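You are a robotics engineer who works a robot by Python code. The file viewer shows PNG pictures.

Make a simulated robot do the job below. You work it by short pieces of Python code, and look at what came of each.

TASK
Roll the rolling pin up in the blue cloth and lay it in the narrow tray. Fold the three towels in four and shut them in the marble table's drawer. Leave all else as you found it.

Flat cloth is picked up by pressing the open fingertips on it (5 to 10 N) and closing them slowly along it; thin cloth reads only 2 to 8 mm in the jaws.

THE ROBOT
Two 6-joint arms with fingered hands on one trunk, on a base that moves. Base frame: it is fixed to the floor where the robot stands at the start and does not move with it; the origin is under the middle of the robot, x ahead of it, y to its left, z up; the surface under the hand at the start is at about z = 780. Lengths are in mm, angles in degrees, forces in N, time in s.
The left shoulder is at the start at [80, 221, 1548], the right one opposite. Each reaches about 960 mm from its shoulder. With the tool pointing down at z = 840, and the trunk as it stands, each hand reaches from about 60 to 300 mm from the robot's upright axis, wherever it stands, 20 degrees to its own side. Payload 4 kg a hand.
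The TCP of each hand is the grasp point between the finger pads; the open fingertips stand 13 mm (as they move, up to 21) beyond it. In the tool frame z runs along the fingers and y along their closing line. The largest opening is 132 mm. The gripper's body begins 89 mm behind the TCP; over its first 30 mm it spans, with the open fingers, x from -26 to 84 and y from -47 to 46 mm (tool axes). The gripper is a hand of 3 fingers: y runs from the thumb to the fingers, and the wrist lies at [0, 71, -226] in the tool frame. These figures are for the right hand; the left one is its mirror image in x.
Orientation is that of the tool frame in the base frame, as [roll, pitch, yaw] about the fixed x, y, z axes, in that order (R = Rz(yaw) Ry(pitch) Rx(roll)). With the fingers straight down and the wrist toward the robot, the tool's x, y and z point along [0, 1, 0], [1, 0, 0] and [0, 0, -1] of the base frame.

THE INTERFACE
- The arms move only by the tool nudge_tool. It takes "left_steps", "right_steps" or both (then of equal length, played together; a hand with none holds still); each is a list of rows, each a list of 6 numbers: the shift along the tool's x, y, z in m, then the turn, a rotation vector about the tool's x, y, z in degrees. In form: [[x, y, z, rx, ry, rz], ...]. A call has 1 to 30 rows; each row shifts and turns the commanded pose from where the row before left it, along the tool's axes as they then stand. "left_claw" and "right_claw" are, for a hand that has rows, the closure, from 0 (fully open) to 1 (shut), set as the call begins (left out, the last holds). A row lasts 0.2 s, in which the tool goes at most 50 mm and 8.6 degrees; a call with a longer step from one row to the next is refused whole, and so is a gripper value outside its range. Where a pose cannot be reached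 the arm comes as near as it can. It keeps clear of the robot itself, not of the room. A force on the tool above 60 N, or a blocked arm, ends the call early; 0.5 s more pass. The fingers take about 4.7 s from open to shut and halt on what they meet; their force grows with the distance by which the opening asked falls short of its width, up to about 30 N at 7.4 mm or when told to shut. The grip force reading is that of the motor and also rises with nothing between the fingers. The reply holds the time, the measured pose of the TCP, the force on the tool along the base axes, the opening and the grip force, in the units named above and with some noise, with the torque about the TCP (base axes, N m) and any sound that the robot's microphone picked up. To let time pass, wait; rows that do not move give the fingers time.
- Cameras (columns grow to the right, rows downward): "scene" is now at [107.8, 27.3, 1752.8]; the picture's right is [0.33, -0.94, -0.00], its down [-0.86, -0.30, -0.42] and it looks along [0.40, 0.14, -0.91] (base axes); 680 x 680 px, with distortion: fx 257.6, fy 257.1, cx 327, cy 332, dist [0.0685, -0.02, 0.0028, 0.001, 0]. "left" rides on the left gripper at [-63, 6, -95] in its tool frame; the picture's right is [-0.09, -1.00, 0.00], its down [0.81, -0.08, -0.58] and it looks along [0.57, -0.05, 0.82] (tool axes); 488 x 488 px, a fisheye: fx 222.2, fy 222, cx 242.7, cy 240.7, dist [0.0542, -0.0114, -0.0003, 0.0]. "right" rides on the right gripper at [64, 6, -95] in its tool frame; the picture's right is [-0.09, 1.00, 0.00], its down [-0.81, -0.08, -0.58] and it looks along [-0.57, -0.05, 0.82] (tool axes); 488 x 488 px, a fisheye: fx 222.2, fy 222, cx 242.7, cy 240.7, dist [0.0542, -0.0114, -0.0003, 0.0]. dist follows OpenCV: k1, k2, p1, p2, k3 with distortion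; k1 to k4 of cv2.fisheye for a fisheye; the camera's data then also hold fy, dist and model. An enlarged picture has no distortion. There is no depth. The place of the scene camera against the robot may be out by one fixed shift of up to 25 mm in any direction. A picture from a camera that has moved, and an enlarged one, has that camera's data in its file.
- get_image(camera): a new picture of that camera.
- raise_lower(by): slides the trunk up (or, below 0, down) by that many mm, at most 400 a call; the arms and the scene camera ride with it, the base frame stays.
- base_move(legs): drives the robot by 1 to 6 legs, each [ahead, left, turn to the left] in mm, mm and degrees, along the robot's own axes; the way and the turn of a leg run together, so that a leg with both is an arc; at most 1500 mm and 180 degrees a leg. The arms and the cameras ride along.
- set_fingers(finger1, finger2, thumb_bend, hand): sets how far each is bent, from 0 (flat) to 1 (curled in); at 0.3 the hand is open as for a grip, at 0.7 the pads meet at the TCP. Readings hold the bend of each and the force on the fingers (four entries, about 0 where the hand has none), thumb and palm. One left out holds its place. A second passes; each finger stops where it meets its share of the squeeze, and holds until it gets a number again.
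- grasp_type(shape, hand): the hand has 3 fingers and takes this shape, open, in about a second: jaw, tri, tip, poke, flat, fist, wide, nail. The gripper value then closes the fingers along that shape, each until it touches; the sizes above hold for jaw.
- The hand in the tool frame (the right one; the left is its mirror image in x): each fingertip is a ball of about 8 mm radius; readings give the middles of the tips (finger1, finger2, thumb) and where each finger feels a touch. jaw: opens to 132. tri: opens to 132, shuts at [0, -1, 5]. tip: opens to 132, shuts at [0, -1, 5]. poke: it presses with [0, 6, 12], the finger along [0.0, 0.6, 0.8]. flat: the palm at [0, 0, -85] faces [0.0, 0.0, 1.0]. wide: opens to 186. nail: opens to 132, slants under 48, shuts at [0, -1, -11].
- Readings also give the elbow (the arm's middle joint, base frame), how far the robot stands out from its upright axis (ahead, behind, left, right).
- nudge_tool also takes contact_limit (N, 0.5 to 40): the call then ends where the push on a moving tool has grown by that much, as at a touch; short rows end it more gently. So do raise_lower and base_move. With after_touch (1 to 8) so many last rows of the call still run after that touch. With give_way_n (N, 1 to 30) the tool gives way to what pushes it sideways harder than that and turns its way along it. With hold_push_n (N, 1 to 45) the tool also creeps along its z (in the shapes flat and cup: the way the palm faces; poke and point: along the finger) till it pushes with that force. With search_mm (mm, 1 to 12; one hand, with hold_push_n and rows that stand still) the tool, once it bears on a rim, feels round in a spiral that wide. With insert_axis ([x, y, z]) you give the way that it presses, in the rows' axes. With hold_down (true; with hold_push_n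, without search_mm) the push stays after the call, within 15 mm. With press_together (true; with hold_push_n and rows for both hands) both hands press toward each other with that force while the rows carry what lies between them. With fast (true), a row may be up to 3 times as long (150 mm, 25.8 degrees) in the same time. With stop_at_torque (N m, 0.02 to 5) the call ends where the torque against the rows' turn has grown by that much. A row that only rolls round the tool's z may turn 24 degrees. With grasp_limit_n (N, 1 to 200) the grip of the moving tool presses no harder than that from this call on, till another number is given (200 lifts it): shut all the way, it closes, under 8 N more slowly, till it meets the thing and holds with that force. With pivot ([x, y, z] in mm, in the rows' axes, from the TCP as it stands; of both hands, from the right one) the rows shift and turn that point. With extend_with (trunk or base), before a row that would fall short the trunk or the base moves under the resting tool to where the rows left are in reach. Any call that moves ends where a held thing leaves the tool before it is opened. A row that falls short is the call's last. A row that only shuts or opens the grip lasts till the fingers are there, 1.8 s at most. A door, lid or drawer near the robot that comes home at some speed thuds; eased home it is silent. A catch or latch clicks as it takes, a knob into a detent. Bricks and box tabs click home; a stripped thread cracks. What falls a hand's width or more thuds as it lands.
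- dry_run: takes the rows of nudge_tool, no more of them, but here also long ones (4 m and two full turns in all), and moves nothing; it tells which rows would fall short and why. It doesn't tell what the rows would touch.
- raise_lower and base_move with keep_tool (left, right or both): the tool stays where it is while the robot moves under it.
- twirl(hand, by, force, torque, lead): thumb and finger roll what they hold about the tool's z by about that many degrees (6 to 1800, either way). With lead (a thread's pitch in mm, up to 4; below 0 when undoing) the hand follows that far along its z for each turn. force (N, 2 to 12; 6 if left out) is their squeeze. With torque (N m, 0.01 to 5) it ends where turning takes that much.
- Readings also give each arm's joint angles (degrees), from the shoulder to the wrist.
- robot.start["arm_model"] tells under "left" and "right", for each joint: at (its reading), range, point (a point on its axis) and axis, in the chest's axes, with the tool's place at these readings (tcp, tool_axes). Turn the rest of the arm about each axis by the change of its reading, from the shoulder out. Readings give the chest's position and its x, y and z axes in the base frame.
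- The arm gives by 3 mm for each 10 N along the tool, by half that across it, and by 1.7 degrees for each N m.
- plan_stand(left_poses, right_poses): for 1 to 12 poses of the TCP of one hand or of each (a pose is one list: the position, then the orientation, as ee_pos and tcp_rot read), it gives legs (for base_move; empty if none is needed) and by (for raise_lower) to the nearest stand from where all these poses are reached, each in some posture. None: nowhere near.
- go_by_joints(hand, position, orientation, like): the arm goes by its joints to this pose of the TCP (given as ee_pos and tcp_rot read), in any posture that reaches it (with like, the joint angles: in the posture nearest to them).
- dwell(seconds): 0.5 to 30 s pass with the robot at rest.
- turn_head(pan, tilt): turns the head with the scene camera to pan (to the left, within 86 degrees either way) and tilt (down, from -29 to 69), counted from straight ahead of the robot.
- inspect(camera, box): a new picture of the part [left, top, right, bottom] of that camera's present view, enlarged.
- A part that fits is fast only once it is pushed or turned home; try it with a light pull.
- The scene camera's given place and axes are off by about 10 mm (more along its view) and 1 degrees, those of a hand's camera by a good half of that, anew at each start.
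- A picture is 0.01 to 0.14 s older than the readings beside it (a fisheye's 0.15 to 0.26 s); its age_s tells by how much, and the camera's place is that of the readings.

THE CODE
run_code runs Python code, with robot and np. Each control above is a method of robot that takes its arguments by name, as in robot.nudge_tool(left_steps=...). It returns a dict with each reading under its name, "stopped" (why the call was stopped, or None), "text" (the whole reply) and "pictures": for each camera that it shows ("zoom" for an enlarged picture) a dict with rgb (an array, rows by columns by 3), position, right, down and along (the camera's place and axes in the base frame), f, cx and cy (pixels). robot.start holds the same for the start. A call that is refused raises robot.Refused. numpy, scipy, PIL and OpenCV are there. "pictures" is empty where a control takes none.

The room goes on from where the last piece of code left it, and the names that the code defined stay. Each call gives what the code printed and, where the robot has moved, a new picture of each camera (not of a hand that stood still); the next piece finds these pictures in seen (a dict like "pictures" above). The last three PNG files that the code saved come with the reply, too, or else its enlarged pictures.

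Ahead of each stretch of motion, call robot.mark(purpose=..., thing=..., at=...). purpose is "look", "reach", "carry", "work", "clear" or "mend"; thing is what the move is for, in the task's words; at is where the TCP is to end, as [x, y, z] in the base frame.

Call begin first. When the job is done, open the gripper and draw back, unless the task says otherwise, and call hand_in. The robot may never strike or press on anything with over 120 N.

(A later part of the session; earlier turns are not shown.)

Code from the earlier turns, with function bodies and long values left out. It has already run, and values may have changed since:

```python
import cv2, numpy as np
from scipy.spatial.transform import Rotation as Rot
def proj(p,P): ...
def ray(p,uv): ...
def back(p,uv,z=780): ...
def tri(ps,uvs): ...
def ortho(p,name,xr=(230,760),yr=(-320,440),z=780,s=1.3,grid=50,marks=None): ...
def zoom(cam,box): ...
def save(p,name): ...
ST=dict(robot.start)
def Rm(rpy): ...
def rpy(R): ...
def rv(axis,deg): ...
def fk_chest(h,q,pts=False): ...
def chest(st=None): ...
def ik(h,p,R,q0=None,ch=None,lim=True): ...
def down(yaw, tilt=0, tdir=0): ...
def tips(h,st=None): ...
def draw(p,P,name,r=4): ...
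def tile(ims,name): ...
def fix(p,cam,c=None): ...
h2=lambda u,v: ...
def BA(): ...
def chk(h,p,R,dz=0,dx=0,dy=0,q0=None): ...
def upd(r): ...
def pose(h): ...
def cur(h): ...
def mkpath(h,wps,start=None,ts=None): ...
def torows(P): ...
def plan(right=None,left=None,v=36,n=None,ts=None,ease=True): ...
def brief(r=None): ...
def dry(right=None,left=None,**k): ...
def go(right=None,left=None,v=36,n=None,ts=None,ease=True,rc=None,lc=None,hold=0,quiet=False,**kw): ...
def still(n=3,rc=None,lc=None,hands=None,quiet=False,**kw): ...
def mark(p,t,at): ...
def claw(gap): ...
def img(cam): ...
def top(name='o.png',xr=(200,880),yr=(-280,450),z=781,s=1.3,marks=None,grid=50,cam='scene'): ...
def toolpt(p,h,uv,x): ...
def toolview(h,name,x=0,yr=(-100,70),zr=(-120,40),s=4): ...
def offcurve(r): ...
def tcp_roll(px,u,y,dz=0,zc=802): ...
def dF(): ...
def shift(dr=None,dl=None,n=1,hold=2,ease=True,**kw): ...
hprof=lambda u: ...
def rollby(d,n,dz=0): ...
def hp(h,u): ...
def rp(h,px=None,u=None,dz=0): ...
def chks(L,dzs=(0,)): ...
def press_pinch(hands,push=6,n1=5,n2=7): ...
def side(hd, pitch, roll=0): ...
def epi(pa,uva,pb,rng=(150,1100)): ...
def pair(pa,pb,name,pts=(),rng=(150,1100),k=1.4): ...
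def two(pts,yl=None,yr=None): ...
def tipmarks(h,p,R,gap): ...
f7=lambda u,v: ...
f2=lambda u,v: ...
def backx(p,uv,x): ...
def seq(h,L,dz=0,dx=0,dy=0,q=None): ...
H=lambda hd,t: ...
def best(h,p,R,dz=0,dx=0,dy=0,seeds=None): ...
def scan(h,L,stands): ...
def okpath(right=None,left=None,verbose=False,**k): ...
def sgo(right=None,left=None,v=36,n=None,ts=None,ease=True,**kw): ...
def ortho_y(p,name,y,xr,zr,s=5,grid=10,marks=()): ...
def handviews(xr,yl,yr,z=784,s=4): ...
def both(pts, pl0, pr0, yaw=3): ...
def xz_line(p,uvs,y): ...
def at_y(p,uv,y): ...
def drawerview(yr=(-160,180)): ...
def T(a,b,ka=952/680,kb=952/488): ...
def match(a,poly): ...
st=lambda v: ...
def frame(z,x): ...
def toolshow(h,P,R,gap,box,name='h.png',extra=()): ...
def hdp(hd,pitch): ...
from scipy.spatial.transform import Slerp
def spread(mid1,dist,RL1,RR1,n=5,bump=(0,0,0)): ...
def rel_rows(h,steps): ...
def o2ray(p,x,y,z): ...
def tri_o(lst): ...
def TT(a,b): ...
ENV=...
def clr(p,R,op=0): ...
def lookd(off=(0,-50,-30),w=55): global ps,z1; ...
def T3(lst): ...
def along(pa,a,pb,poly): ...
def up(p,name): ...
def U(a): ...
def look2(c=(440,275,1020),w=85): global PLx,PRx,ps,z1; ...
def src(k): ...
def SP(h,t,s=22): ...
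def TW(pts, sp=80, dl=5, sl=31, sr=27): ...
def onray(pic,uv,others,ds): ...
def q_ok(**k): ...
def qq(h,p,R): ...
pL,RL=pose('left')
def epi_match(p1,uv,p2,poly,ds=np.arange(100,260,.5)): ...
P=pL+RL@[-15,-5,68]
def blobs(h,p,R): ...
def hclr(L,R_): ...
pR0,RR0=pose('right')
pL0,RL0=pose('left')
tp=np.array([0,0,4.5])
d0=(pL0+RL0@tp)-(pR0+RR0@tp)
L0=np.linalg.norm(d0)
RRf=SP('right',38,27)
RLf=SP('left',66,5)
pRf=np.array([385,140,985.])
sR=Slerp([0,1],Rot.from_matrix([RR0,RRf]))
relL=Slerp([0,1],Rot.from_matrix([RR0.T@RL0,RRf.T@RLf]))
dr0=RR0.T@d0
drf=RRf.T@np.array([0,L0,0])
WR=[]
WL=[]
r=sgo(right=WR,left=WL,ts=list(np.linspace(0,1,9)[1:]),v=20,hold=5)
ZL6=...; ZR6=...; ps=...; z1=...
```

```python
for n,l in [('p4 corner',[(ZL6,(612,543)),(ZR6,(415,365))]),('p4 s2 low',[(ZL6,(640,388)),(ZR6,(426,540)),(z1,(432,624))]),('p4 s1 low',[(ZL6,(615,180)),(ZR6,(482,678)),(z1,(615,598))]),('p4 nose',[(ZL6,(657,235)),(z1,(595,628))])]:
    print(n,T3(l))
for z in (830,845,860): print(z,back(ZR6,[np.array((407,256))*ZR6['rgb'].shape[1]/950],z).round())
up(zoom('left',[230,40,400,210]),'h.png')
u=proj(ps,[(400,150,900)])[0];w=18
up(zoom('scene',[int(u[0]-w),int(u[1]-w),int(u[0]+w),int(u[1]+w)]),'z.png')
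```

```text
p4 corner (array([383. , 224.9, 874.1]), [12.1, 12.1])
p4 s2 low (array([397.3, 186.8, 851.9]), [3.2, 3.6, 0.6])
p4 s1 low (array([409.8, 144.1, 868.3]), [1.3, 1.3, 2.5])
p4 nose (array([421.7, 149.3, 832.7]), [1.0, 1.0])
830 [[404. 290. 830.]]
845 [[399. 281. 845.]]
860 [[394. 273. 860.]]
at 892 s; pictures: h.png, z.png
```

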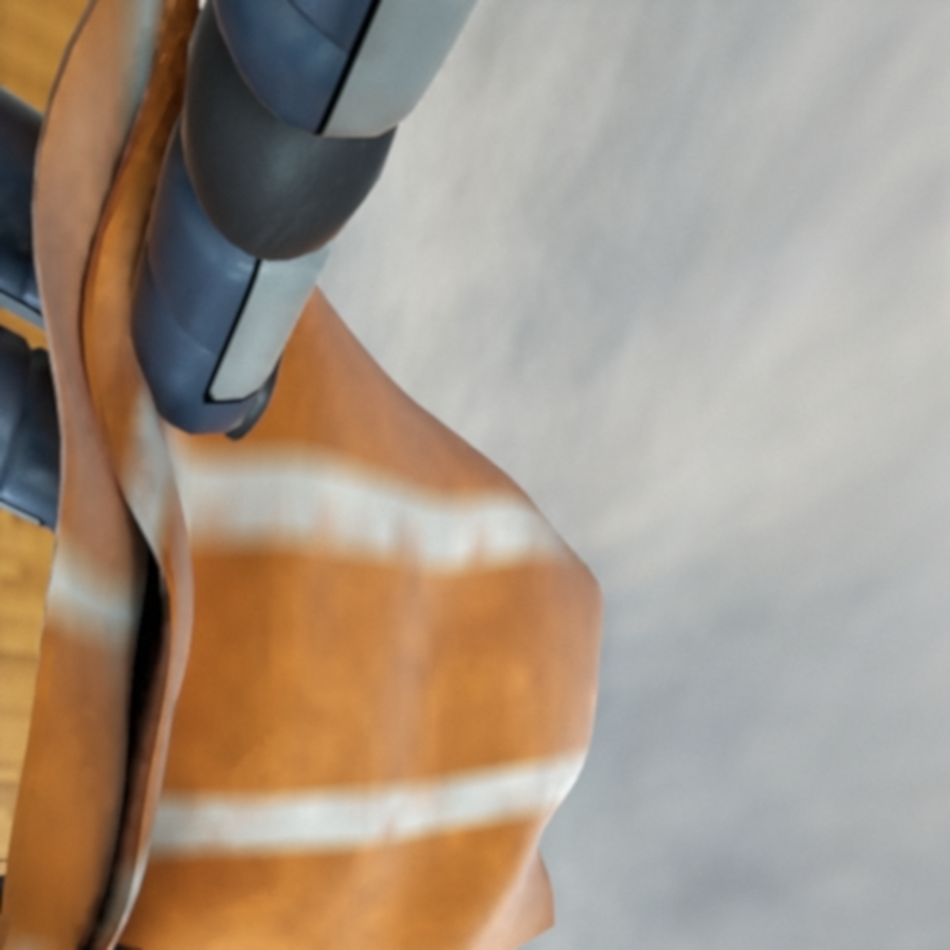

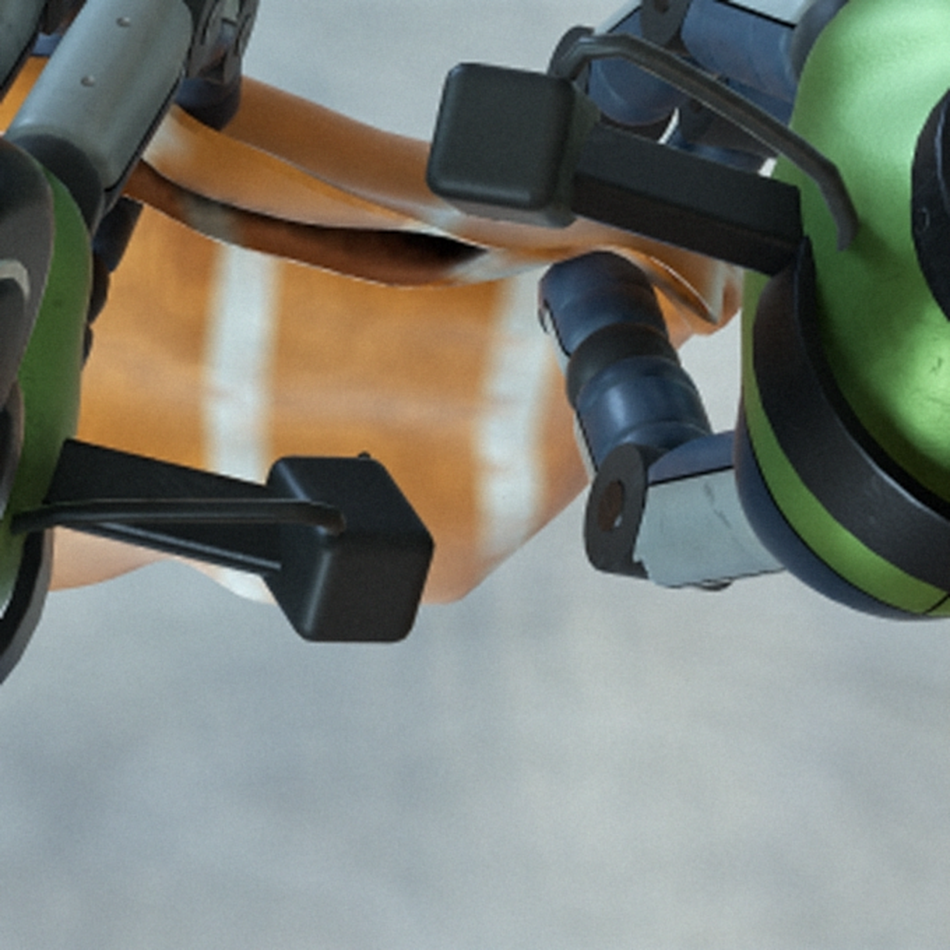

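```python
def TW2(pts,sp=81.5,dt=28,sl=6):
    L=[];R_=[]
    for x,yc,z,t in pts:
        Rl=SP('left',t+dt,sl);Rr=SP('right',t,27)
        L.append((np.array([x,yc+sp/2,z])-Rl@tp,Rl));R_.append((np.array([x,yc-sp/2,z])-Rr@tp,Rr))
    return dict(left=L,right=R_)
mark('mend','orange towel',[238,222,812])
W=TW2([(435,181,960,38),(432,181,925,38),(398,181,872,40),(340,181,834,42),(275,181,818,44),(240,181,810,44)])
print([round(hclr(a,b)) for a,b in zip(W['left'],W['right'])])
r=sgo(**W,v=22,hold=2)
if r:
    print(ST['left_fingertips'],ST['right_fingertips'])
    top('o.png',xr=(190,430),yr=(60,310),z=787,s=4,grid=20)
    ZL6=fix(zoom('left',[140,50,380,290]),'left');up(ZL6,'h.png');ZR6=fix(zoom('right',[130,50,370,290]),'right');up(ZR6,'r.png')
```

```text
[15, 15, 15, 15, 15, 15]
R [237.8, 137.5, 811.8] [132.5, -18.9, 109.5] F [0.9, 1.1, 2.7] gap 0.0 ff 11.6 q [-24, -1, 86, 19, -77, 3]
L [236.3, 223.5, 811.3] [107.9, 1.7, 84.2] F [2.0, -2.8, 1.9] gap 10.5 ff 11.8 q [-19, -16, 91, -8, -44, 18]
t 896.2 base [-278.9, 107.0, -0.1] chest z 1443.9 ["left joints allow a turn about the tool's z of: [180.0, -140.0]", "right joints allow a turn about the tool's z of: [160.0, -180.0]"]
[[-12.4, 8.5, 3.1], [12.0, 9.2, 2.6], [-0.3, -8.2, 1.1]] [[12.5, 7.1, 6.9], [-12.3, 8.7, 5.8], [-0.2, -7.8, 5.1]]
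at 896 s; pictures: scene, right, left, o.png, h.png, r.png
```

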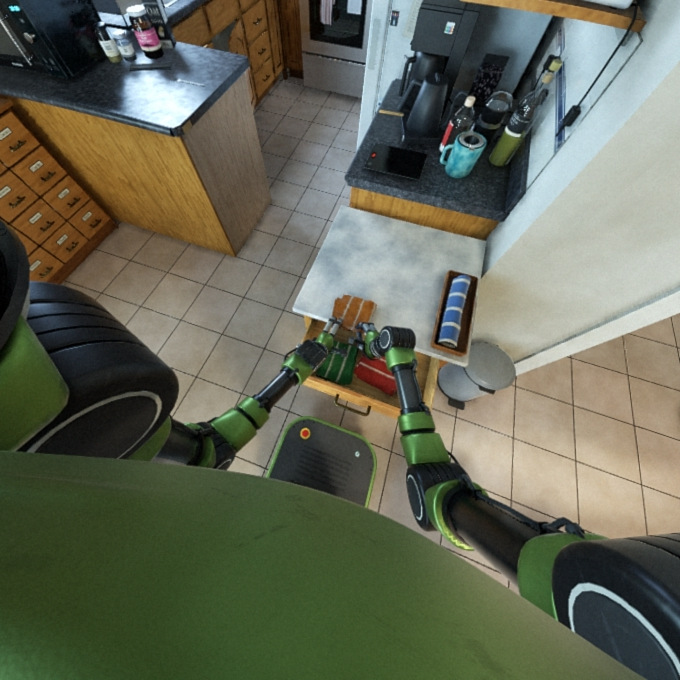

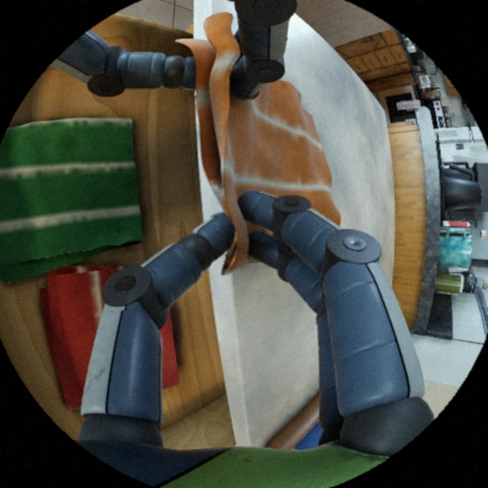

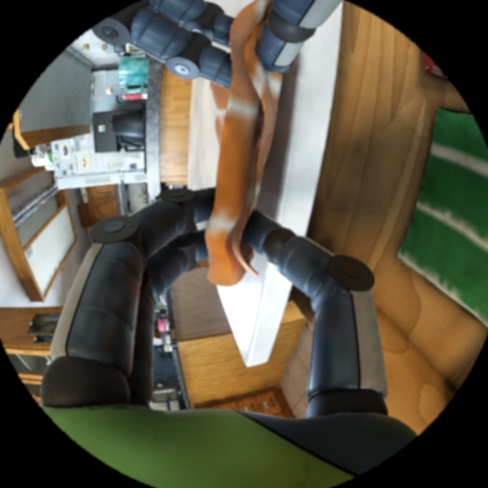

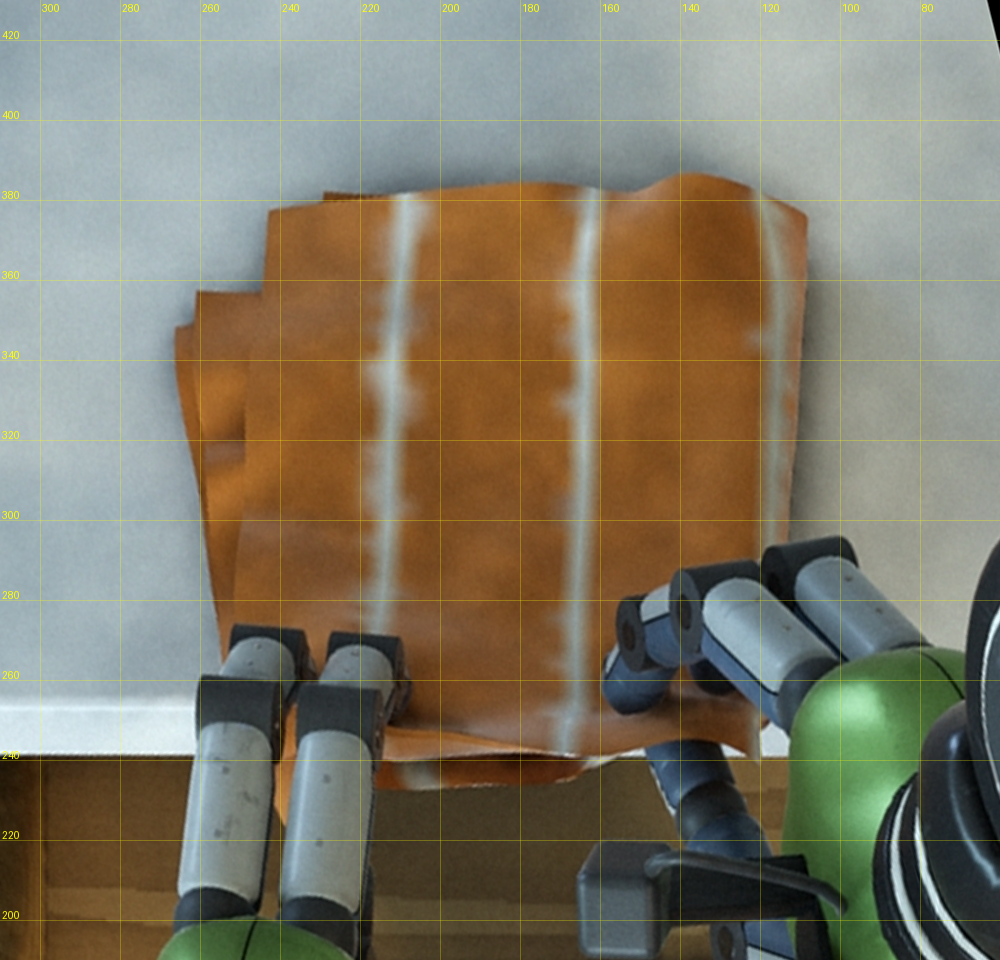

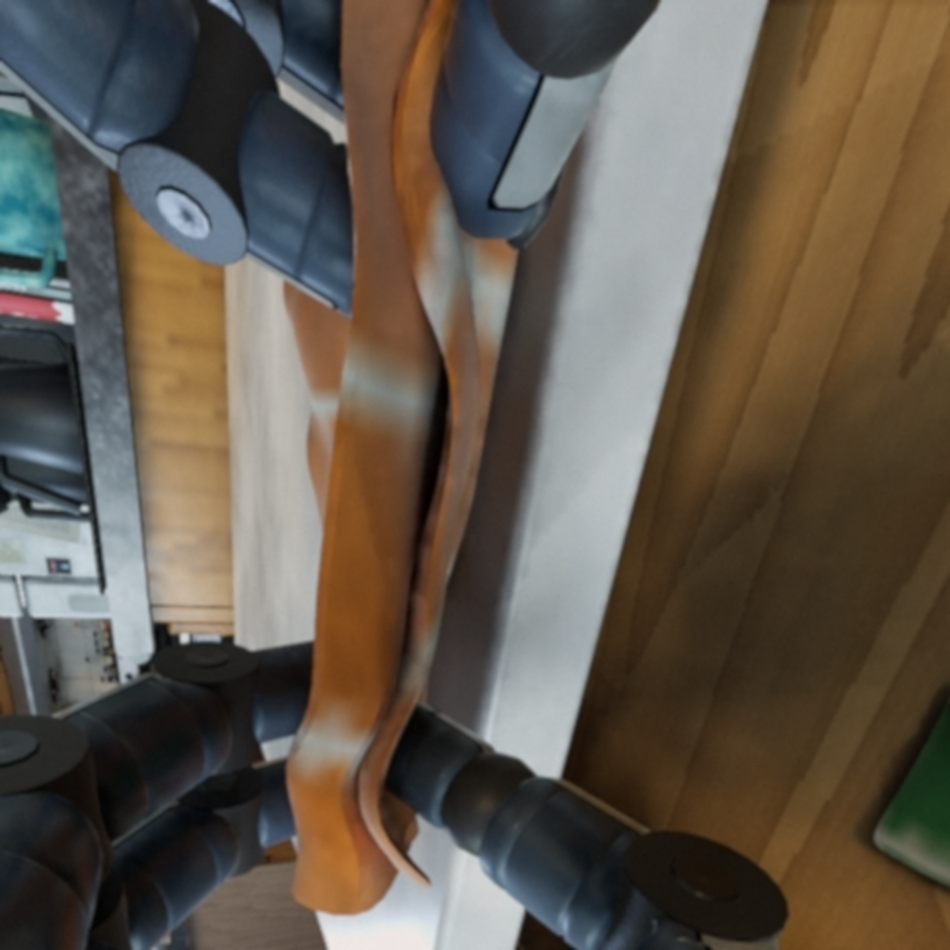

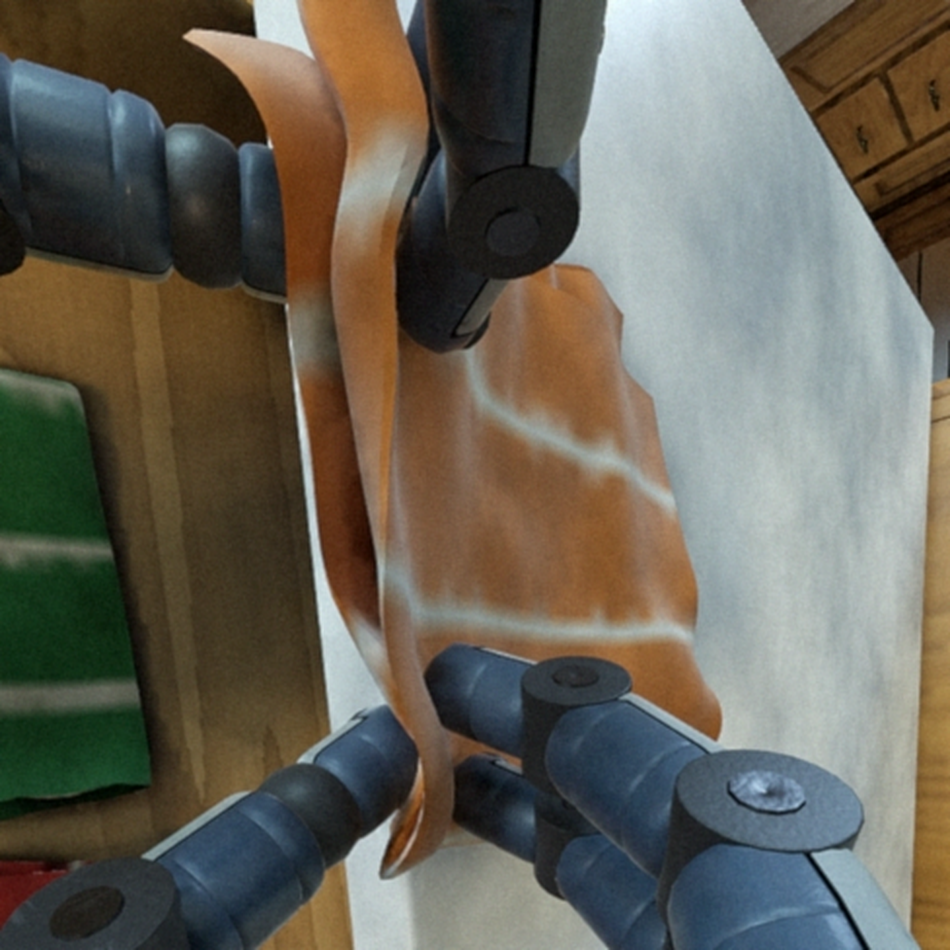

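```python
def clrx(h,p,R,op=0):
    E=ENV.copy();E[:2,1]-=op/2;E[2,1]-=op/3
    E=np.concatenate([np.linspace(E[i],E[i+1],8) for i in range(6)]);E=np.concatenate([E+[s,0,0] for s in(-12,12)])
    X=np.array(p)+E@R.T
    d=np.where(X[:,2]<748,X[:,0]-47,np.hypot(np.maximum(X[:,0]-47,0),X[:,2]-748))
    return round(d.min()),round(X[:,2].min()-660)
pts=[(205,182,787,34),(176,183,747,20),(156,184,710,7),(147,184,690,-1)]
W=TW2(pts,dt=26,sl=9)
for a,b in zip(W['left'],W['right']): print(round(hclr(a,b)),clrx('left',*a),clrx('right',*b),clrx('left',*a,op=26))
mark('carry','orange towel',[145,226,694])
r=sgo(**W,v=16,hold=4)
if r:
    print(ST['left_fingertips'],ST['right_fingertips'])
    top('o.png',xr=(60,320),yr=(40,330),z=668,s=3.4,grid=20)
    up(img('left'),'h.png');up(img('right'),'r.png')
```

```text
14 (66, 102) (95, 111) (66, 93)
14 (40, 72) (63, 72) (37, 63)
14 (22, 36) (46, 38) (20, 29)
14 (19, 17) (43, 20) (17, 12)
R [147.4, 141.0, 693.8] [-178.9, -26.8, 89.5] F [-0.5, 0.7, 0.4] gap 0.0 ff 12.1 q [-20, 21, 37, 33, -94, 2]
L [145.8, 226.2, 693.6] [154.3, 7.9, 85.9] F [-0.2, -0.8, 1.7] gap 10.5 ff 12.2 q [-12, -6, 78, 10, -85, 5]
t 900.9 base [-278.9, 107.0, -0.1] chest z 1443.9 ["left joints allow a turn about the tool's z of: [180.0, -150.0]", "right joints allow a turn about the tool's z of: [150.0, -180.0]"]
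[[-12.4, 8.5, 3.1], [12.0, 9.2, 2.6], [-0.3, -8.2, 1.1]] [[11.7, 7.7, 5.9], [-12.3, 8.7, 5.8], [-0.2, -7.8, 5.1]]
at 904 s; pictures: scene, right, left, o.png, h.png, r.png
```

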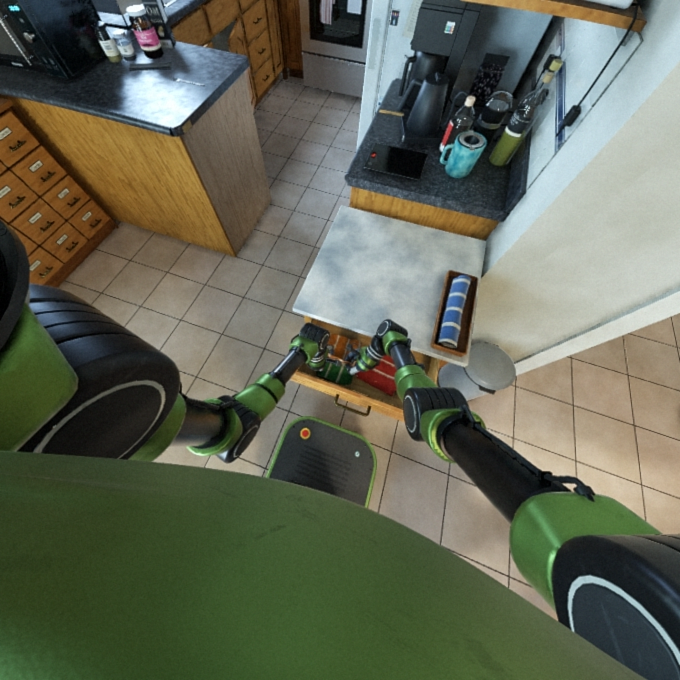

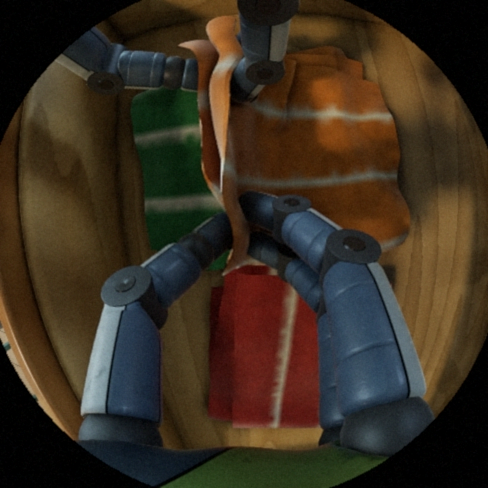

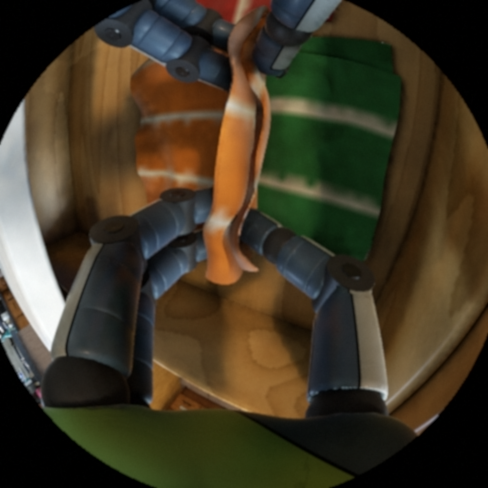

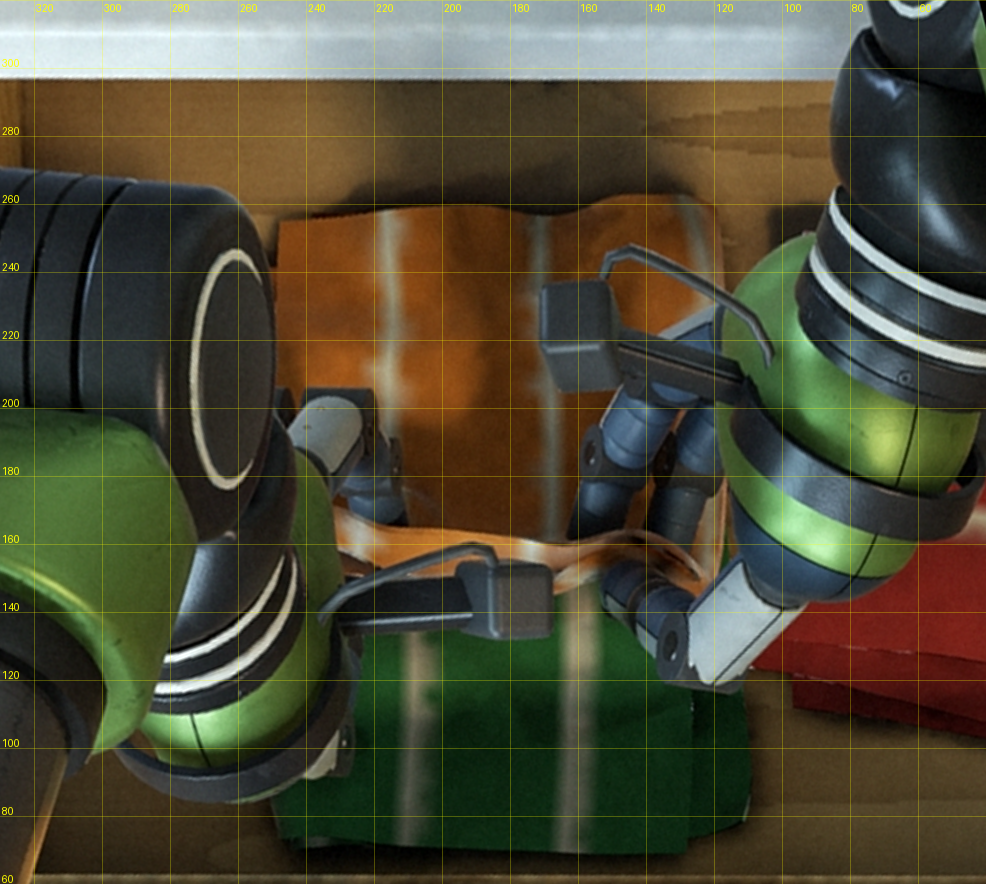

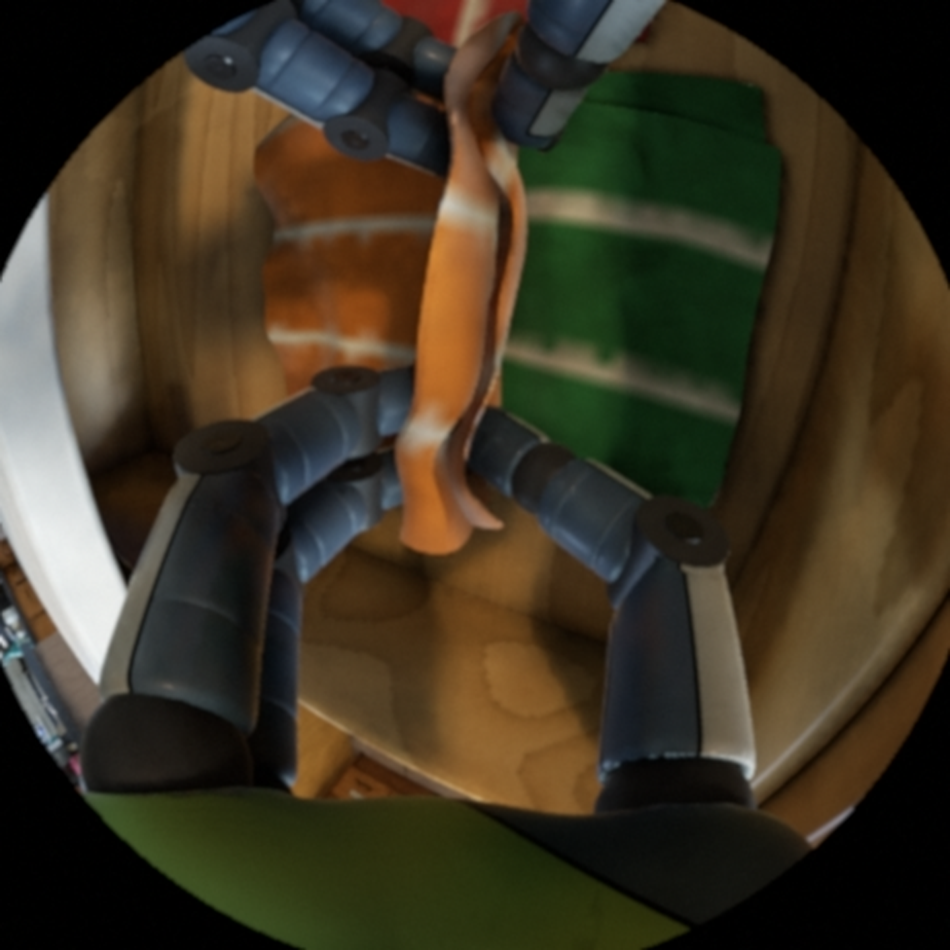

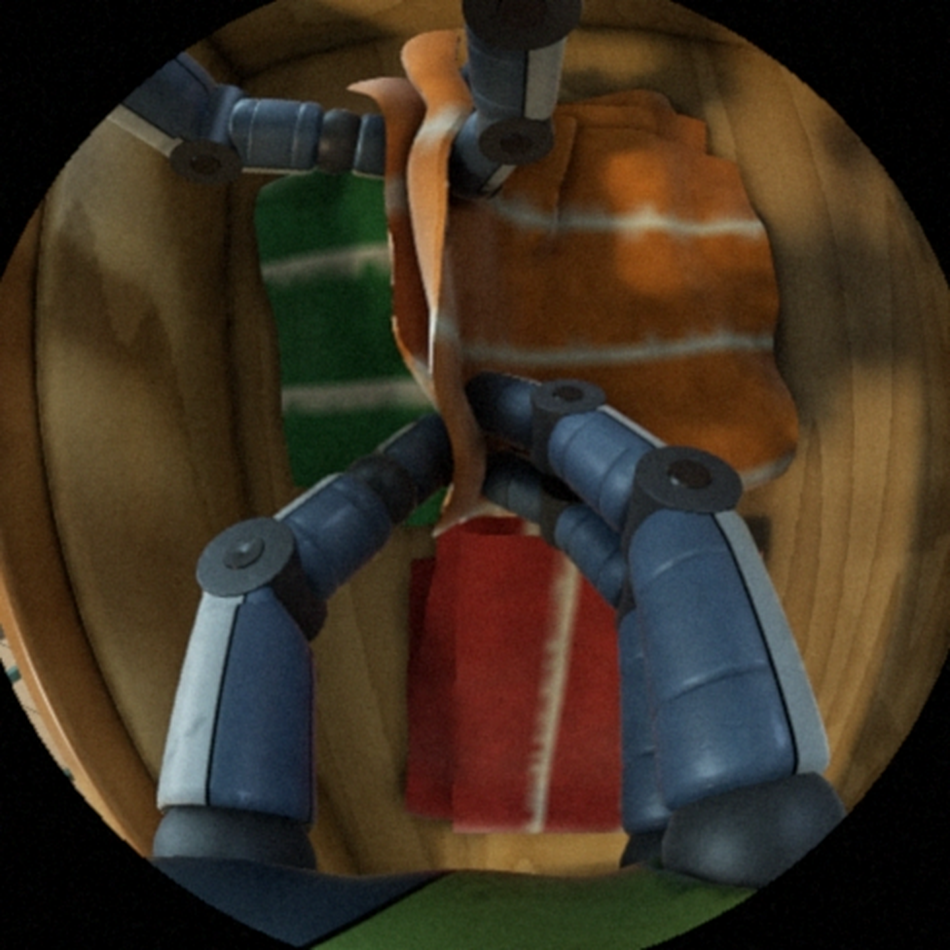

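```python
mark('clear','orange towel',[150,262,800])
pL1,RL1=pose('left');pR1,RR1=pose('right')
r=still(7,rc=claw(46),lc=claw(46));print(tips('left'),tips('right'))
Rl2=SP('left',17,9)
WL=[(pL1+[-5,16,3],SP('left',21,9)),(pL1+[-7,34,9],Rl2),(pL1+[-4,38,40],Rl2),(pL1+[6,38,110],SP('left',24,9))]
WR=[(pR1+[-9,-16,2],RR1),(pR1+[-14,-34,9],RR1),(pR1+[-12,-42,40],SP('right',3,27)),(pR1+[6,-70,120],SP('right',18,27))]
print([clrx('left',*a,op=46) for a in WL],[clrx('right',*a,op=46) for a in WR],[round(hclr(a,b)) for a,b in zip(WL,WR)])
r=sgo(left=WL,right=WR,ts=[.2,.42,.65,1.],n=13,hold=2)
if r:
    top('o.png',xr=(40,310),yr=(-100,330),z=668,s=3,grid=25)
    up(img('left'),'h.png');up(img('right'),'r.png')
```

```text
R [147.3, 140.9, 693.8] [-178.9, -26.8, 89.5] F [-0.2, -0.6, 0.5] gap 45.8 ff 0.1 q [-20, 21, 37, 33, -94, 2]
L [145.6, 226.3, 693.7] [154.3, 7.9, 85.9] F [0.1, 0.0, 1.5] gap 45.1 ff 0.0 q [-12, -6, 78, 10, -85, 5]
t 906.4 base [-278.9, 107.0, -0.1] chest z 1443.9 ["left joints allow a turn about the tool's z of: [180.0, -150.0]", "right joints allow a turn about the tool's z of: [150.0, -180.0]"]
[[173.9 213.2 704.5]
 [177.3 237.1 700.2]
 [119.1 226.  676.7]] [[177.7 154.3 693.6]
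 [178.  132.4 683.1]
 [115.1 142.9 690.4]]
[(8, 12), (7, 21), (14, 52), (62, 118)] [(19, 22), (14, 29), (21, 58), (73, 129)] [25, 53, 63, 91]
R [153.6, 70.3, 813.4] [160.1, -25.6, 99.0] F [0.0, -0.8, 1.0] gap 45.8 ff 0.1 q [-13, -3, 92, 27, -108, 4]
L [152.4, 264.6, 804.1] [155.9, 8.4, 86.6] F [-0.2, 0.4, 0.9] gap 45.1 ff 0.1 q [-5, -9, 100, 9, -107, 2]
t 909.7 base [-278.9, 107.0, -0.1] chest z 1443.9 ["left joints allow a turn about the tool's z of: [170.0, -160.0]", "right joints allow a turn about the tool's z of: [160.0, -170.0]"]
at 910 s; pictures: scene, right, left, o.png, h.png, r.png
```

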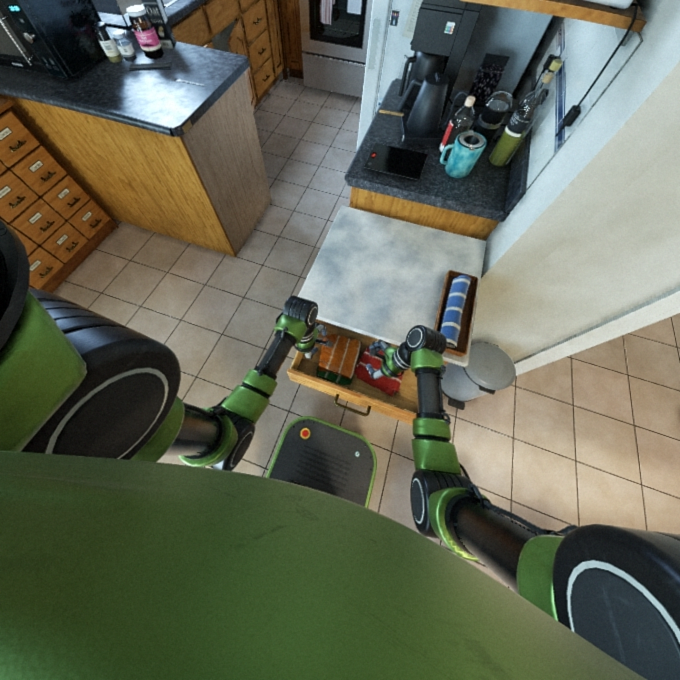

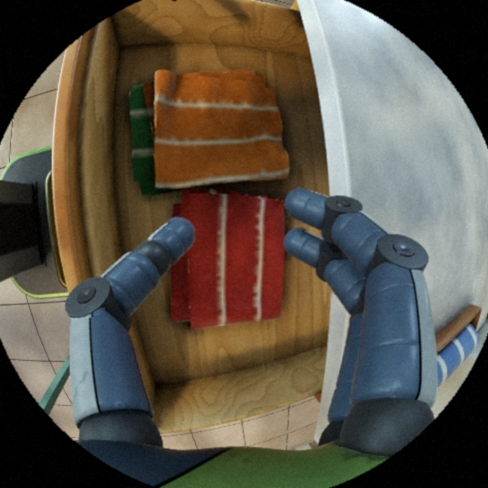

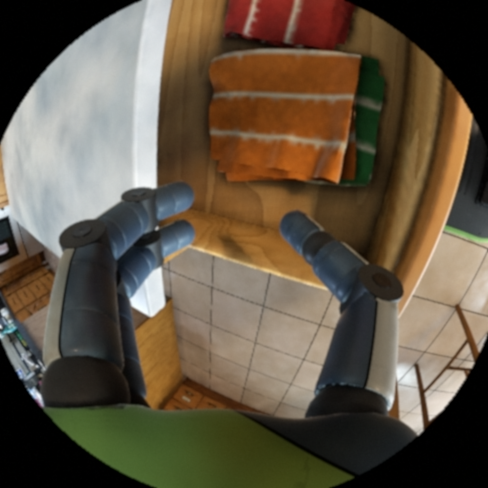

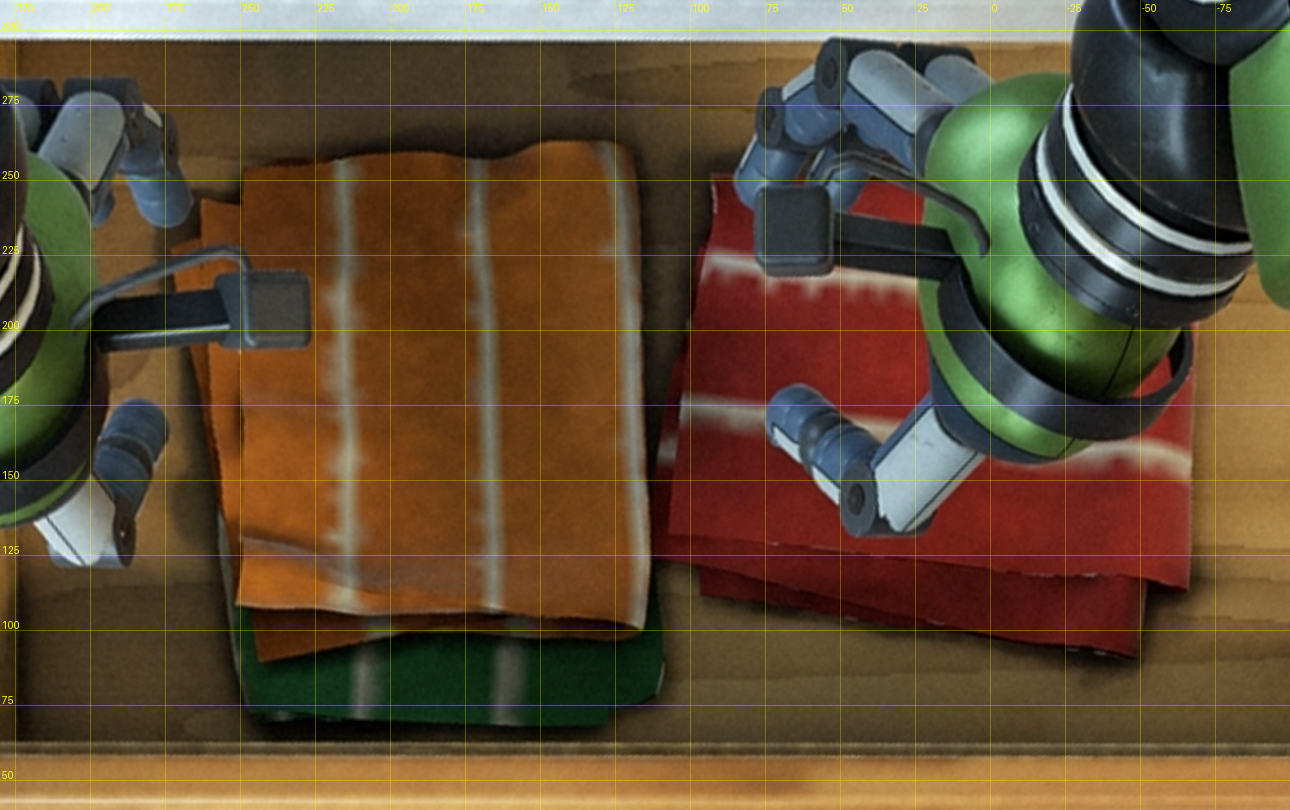

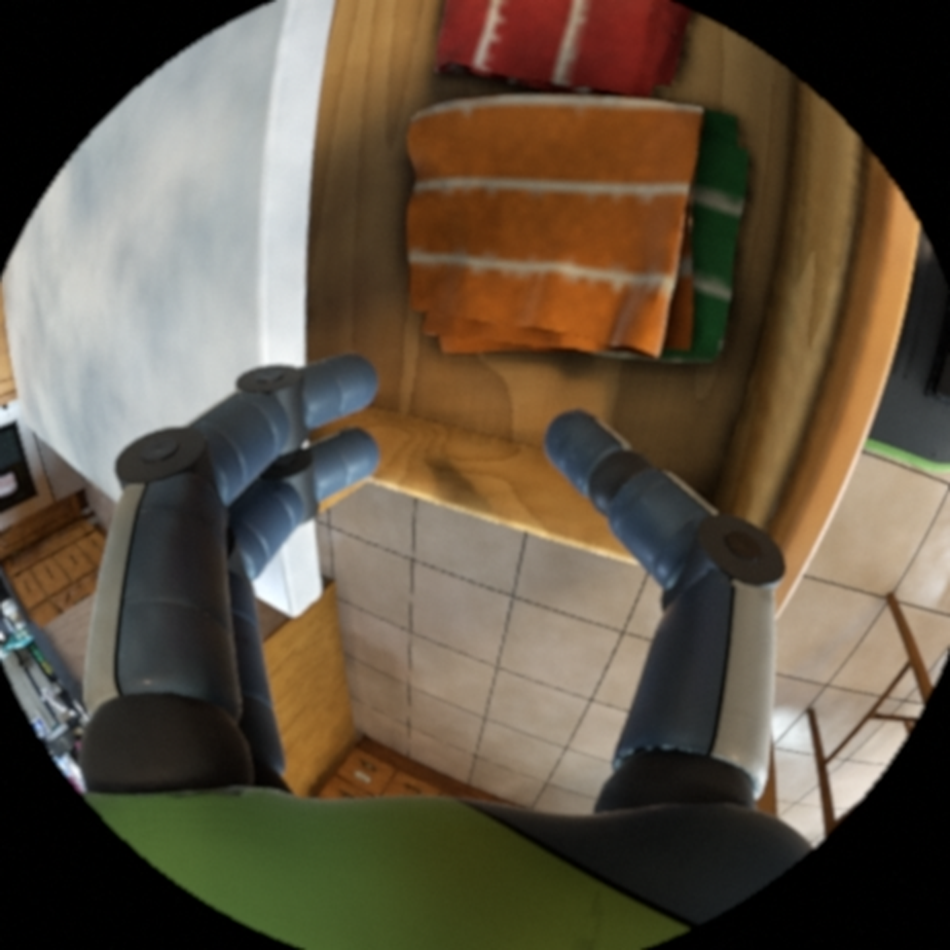

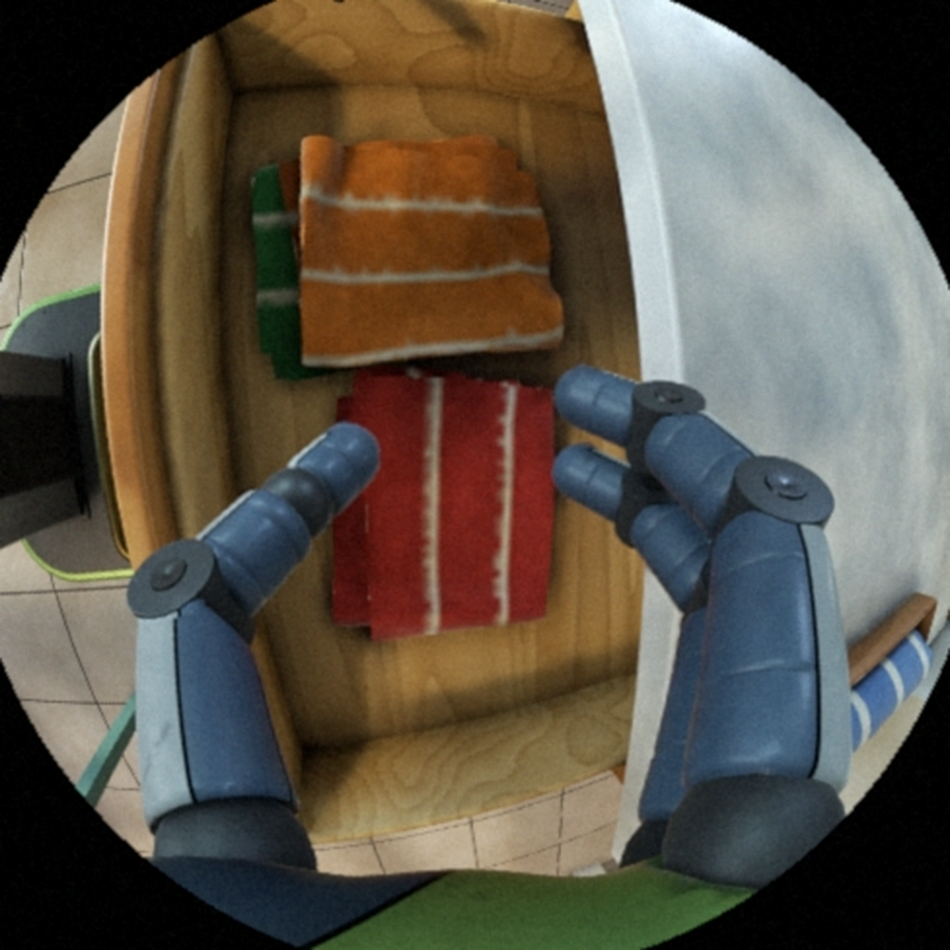

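```python
up(zoom('right',[110,45,310,245]),'r.png')
up(zoom('left',[195,20,395,220]),'h.png')
pr=fix(img('right'),'right');print(pr['position'],ray(pr,[(66,362),(42,410)]),back(pr,[(66,362),(42,410)],0))
up(zoom('right',[0,300,150,450]),'z.png')
```

```text
[128.5  80.9 920. ] [[-0.5 -0.5 -0.7]
 [-0.6 -0.6 -0.5]] [[-574.3 -547.4   -0. ]
 [-944.4 -921.2    0. ]]
at 910 s; pictures: r.png, h.png, z.png
```

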